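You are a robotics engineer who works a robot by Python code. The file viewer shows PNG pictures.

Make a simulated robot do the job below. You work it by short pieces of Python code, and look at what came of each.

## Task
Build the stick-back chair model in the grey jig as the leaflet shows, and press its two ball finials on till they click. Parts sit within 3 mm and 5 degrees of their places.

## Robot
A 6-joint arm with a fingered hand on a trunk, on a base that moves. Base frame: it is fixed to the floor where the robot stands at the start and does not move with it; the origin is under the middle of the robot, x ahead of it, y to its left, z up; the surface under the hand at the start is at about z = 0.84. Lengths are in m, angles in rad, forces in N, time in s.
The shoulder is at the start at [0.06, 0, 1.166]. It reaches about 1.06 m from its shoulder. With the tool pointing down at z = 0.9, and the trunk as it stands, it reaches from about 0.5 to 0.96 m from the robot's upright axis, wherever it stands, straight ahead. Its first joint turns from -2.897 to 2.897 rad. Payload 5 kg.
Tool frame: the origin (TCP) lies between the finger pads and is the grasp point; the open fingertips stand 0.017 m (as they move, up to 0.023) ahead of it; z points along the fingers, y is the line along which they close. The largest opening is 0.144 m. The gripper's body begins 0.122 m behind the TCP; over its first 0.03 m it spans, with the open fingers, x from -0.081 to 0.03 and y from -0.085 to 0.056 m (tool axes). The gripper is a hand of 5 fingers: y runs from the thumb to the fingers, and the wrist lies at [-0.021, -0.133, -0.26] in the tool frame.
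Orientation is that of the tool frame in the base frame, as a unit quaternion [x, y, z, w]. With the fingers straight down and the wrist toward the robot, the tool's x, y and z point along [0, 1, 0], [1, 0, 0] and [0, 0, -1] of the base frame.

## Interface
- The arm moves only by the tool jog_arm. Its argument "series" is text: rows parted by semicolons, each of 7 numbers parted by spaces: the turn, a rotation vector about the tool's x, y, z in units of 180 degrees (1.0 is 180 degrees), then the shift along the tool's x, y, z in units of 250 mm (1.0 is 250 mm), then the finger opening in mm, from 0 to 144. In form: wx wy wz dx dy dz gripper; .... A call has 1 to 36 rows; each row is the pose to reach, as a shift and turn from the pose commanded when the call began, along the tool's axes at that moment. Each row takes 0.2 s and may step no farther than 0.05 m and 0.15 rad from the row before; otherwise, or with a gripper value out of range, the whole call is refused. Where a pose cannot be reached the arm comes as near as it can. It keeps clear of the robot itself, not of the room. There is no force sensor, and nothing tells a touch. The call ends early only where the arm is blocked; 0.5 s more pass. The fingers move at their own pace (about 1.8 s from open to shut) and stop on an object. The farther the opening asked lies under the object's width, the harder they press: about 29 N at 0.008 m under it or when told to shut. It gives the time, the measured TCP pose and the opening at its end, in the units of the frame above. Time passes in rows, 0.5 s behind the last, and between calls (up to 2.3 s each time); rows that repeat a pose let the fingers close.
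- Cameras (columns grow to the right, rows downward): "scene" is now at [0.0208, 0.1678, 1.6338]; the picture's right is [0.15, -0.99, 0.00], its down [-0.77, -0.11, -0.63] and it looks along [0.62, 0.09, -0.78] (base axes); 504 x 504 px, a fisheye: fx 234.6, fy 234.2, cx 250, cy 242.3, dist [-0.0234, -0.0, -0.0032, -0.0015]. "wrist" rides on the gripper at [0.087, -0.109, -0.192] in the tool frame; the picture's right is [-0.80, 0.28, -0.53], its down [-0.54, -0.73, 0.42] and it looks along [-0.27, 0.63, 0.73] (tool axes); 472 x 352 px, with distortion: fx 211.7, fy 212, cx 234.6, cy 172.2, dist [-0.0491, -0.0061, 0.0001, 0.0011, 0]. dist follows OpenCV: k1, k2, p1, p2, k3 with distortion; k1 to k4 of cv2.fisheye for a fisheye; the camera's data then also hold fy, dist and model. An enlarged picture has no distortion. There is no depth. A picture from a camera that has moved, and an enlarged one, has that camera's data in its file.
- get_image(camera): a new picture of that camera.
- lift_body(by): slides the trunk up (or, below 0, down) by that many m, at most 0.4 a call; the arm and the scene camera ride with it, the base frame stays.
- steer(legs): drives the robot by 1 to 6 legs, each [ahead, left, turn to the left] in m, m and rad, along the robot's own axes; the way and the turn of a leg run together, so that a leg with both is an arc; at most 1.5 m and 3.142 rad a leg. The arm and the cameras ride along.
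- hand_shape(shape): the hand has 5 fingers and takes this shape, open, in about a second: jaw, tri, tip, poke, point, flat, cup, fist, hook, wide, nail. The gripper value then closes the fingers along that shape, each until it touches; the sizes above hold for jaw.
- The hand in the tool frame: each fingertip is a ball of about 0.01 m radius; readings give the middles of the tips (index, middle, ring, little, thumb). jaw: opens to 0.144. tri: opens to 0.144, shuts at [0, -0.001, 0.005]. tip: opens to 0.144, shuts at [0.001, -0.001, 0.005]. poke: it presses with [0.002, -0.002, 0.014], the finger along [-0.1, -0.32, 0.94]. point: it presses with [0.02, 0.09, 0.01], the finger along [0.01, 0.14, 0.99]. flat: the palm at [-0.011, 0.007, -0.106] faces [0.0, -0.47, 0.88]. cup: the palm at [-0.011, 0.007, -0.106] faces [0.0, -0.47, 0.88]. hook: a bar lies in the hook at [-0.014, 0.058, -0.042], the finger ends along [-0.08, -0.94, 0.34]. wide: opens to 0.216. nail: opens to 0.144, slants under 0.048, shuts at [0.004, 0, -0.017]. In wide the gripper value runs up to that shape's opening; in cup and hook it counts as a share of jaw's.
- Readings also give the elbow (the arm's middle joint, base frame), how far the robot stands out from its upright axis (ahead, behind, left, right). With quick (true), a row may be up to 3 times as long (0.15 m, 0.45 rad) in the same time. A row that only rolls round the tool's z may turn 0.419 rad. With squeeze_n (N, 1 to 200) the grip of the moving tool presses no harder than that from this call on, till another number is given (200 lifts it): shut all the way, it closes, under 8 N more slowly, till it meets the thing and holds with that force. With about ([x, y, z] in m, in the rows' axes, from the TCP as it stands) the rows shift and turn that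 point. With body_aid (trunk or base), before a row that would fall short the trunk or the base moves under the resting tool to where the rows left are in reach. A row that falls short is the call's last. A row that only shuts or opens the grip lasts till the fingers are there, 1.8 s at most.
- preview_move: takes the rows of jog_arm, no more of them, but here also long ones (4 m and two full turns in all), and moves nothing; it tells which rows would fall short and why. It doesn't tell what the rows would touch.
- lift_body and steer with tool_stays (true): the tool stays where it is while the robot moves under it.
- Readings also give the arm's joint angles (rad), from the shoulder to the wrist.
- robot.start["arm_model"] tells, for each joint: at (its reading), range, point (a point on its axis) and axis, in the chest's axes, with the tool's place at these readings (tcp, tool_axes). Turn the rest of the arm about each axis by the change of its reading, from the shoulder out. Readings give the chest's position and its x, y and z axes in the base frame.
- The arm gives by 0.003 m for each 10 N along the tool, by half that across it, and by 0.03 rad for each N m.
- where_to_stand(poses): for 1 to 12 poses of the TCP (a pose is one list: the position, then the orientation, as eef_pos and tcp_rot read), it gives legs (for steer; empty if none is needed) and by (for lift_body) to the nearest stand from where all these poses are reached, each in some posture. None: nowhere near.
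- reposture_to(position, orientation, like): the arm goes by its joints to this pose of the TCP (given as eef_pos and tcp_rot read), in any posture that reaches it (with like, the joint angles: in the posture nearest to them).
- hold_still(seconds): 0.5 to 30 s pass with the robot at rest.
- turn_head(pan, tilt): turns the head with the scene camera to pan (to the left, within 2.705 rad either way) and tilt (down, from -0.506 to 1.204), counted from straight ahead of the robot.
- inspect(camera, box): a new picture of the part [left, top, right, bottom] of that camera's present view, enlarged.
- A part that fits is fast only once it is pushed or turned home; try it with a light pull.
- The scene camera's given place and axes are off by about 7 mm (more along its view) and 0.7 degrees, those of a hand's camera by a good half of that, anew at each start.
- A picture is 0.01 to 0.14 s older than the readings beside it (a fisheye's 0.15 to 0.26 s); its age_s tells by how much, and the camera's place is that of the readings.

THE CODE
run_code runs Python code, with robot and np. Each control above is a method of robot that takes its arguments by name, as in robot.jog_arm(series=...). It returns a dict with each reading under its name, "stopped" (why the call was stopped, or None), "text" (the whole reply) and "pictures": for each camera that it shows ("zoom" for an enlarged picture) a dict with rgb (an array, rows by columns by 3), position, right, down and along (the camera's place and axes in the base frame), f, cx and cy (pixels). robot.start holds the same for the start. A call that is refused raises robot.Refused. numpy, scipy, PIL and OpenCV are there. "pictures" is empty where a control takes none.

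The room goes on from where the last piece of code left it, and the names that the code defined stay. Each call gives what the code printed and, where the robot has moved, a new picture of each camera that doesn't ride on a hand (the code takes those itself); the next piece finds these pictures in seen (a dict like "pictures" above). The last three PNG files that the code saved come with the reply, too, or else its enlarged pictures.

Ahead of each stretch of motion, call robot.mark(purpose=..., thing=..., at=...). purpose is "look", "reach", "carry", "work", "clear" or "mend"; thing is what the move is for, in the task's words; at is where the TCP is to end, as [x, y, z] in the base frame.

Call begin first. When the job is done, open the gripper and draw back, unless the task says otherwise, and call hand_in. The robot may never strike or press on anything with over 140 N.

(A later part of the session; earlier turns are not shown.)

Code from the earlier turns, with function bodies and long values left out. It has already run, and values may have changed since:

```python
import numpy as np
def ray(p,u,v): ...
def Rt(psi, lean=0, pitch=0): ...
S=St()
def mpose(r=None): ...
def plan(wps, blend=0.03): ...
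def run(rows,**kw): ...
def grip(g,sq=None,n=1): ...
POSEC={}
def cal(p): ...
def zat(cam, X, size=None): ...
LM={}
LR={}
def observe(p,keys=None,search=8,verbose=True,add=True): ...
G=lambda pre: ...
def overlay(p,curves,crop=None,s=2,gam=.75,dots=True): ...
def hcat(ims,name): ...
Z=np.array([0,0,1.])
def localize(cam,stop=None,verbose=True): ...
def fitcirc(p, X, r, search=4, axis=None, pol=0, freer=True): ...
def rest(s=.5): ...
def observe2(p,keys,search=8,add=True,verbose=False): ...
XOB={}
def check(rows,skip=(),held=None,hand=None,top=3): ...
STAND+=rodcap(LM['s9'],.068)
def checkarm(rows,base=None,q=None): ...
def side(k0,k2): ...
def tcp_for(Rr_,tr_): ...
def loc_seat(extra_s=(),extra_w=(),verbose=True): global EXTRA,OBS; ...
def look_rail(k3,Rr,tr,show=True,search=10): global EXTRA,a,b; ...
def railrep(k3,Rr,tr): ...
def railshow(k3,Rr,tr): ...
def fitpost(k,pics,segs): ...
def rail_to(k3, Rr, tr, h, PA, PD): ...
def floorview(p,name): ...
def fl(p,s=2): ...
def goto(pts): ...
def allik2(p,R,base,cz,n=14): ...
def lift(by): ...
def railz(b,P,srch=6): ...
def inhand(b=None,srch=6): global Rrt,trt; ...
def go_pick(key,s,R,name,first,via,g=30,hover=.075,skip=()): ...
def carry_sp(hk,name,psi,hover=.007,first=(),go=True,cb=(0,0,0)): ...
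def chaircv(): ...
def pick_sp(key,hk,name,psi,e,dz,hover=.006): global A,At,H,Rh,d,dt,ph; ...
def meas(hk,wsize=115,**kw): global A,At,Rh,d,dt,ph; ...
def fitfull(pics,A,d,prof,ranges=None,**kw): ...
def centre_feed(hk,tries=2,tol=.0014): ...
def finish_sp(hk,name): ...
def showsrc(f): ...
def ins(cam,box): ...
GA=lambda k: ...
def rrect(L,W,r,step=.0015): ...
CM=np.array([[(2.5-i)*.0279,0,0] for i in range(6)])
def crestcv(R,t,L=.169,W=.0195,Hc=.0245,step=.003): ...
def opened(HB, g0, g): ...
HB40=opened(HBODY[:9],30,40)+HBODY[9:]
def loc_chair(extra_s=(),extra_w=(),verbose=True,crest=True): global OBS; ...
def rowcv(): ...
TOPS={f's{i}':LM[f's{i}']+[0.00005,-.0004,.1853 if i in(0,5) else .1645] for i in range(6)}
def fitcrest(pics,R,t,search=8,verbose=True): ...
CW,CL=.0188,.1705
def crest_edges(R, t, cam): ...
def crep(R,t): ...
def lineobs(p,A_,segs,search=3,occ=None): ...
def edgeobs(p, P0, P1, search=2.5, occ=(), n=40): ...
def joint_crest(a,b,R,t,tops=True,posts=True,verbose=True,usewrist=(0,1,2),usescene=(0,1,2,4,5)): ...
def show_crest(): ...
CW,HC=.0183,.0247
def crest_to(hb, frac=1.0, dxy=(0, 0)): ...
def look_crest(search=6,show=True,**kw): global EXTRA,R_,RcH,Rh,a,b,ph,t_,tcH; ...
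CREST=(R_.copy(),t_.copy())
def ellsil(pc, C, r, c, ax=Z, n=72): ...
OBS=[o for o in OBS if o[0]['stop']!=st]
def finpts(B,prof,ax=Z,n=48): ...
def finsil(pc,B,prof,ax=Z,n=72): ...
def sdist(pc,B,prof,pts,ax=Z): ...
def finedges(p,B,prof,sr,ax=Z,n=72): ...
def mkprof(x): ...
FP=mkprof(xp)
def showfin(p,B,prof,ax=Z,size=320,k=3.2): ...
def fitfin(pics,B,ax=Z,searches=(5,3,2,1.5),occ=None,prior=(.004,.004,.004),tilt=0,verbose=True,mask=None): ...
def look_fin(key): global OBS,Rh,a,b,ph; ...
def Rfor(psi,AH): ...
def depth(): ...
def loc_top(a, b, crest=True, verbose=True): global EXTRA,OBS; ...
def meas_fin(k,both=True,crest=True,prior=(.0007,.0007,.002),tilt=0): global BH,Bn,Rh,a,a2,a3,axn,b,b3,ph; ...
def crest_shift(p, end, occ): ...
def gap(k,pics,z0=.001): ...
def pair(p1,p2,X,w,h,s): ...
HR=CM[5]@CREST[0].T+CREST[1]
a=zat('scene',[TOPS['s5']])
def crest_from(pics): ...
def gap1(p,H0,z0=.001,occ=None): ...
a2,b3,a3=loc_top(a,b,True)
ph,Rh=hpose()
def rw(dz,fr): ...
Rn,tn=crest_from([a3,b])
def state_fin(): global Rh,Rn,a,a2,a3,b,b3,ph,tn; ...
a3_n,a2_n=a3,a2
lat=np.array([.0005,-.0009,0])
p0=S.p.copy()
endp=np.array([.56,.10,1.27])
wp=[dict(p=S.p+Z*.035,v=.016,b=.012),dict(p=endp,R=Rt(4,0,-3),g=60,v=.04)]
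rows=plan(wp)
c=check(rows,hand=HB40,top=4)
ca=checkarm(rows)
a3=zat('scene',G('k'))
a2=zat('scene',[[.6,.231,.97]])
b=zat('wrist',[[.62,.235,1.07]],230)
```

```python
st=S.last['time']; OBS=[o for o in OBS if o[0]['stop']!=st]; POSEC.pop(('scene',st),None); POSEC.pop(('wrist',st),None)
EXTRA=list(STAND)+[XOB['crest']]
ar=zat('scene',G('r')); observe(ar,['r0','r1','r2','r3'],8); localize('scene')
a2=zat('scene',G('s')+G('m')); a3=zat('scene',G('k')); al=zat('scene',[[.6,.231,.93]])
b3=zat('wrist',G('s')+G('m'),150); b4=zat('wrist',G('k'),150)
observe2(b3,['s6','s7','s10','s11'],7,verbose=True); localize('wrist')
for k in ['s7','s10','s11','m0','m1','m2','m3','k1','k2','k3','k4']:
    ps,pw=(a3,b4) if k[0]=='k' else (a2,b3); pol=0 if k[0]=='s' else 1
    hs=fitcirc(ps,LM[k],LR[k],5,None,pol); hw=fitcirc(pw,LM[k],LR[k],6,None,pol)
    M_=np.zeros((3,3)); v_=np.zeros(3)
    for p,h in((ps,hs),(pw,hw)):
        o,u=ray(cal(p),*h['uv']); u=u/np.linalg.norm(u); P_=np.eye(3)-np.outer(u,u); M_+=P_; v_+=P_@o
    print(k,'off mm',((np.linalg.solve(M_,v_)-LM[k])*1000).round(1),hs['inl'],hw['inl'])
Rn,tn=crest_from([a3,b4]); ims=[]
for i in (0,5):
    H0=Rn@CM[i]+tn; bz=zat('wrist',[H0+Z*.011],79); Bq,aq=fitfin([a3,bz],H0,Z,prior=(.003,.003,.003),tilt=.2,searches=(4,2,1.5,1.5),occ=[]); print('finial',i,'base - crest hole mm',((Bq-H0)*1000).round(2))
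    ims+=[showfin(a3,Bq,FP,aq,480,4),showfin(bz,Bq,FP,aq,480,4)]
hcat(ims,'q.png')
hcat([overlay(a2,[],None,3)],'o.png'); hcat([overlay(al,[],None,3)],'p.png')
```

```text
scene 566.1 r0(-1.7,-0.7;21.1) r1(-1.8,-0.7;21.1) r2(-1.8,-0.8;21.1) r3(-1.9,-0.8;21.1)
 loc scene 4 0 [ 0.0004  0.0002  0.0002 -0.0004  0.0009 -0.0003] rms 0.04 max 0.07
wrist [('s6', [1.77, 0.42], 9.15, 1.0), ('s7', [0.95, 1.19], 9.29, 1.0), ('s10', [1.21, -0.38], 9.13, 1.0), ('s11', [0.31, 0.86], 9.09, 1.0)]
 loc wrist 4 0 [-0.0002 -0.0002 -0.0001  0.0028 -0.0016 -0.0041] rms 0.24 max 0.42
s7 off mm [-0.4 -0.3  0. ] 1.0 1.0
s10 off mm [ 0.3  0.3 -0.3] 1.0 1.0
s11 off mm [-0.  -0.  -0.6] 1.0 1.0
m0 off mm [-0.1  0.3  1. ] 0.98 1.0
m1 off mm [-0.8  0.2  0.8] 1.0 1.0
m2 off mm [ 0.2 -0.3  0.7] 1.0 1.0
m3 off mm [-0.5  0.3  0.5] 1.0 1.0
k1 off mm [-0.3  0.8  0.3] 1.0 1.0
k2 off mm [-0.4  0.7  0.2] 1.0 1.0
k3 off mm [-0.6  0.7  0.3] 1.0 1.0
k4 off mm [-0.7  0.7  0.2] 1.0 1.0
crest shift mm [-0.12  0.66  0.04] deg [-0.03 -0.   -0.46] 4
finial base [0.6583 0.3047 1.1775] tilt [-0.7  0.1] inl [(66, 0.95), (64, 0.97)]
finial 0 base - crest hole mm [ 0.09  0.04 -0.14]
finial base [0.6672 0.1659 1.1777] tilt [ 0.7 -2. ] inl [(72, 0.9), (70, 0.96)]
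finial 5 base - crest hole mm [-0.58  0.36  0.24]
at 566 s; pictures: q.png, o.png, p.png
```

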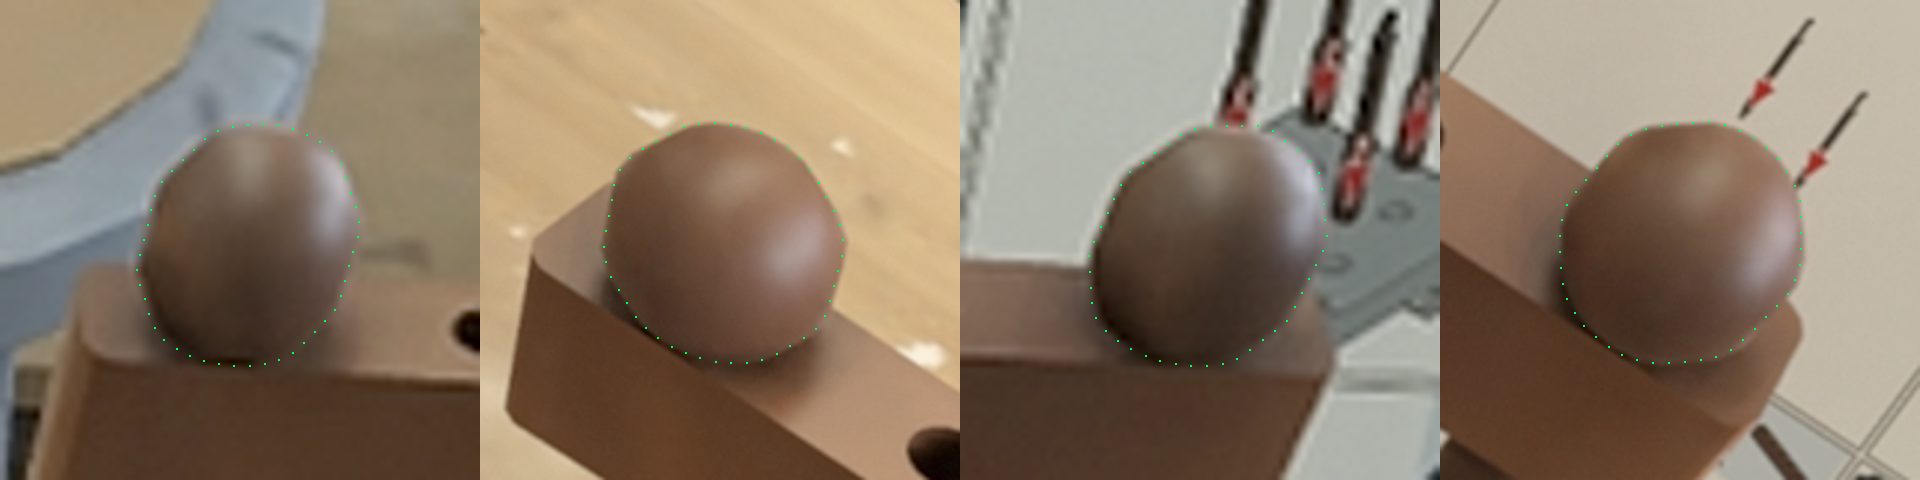

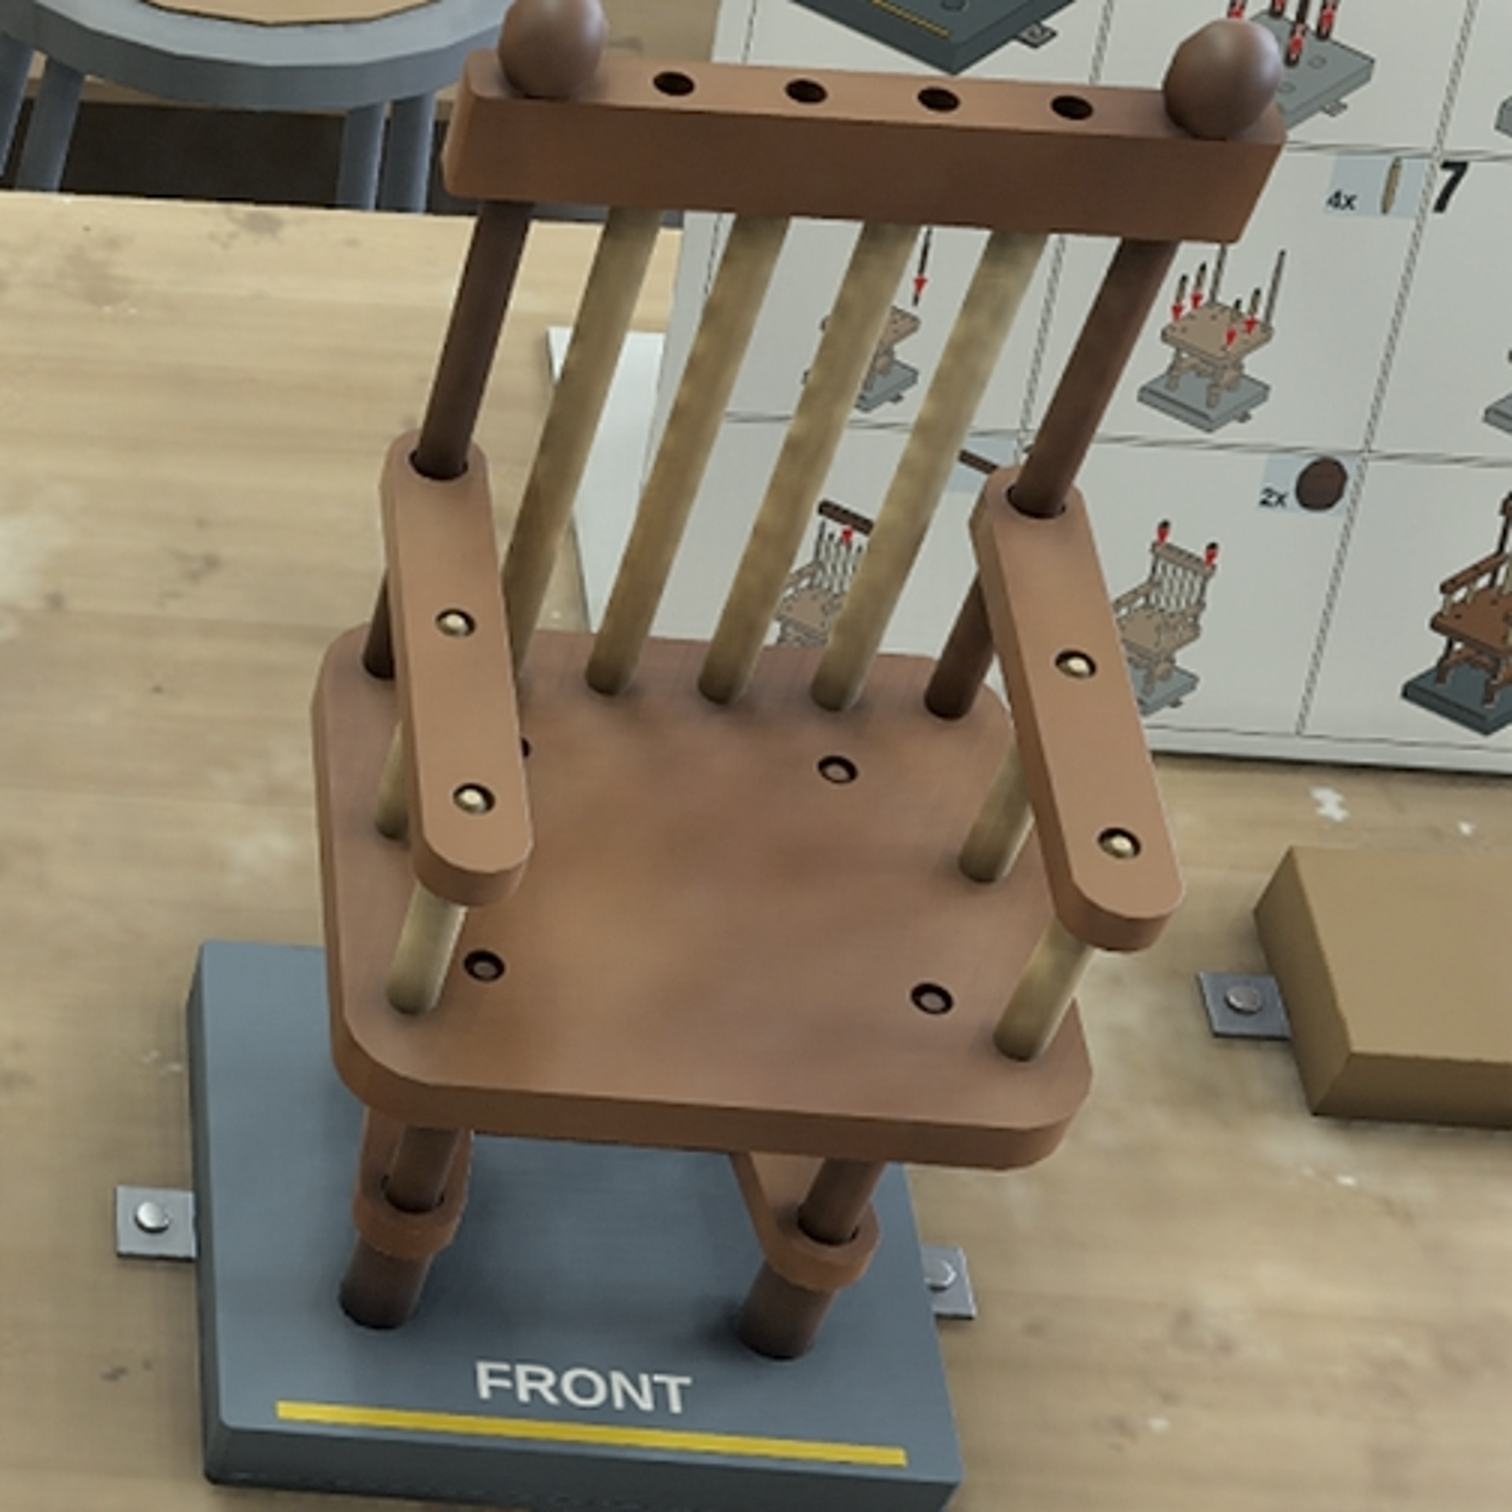

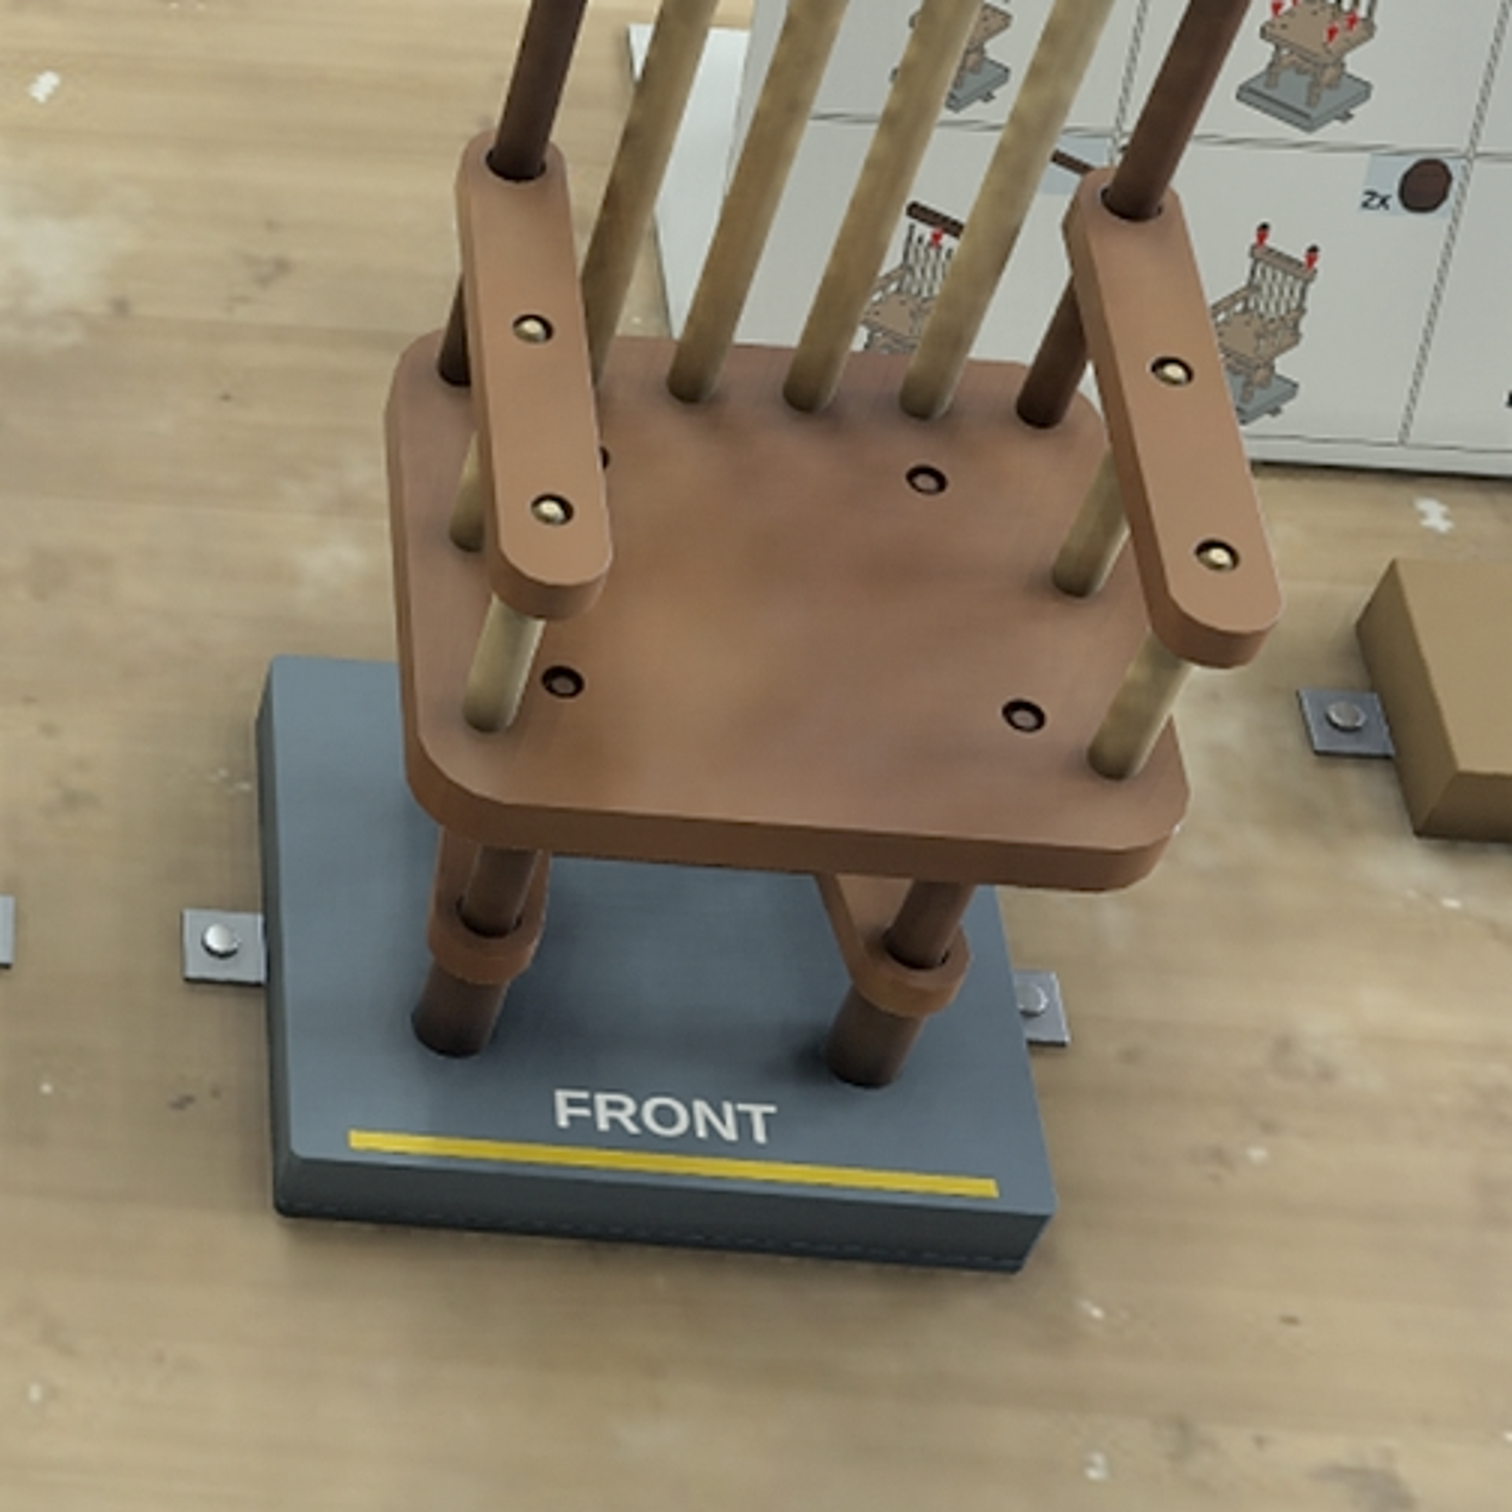

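Request:
hand_in()

```text
Handed in.
```

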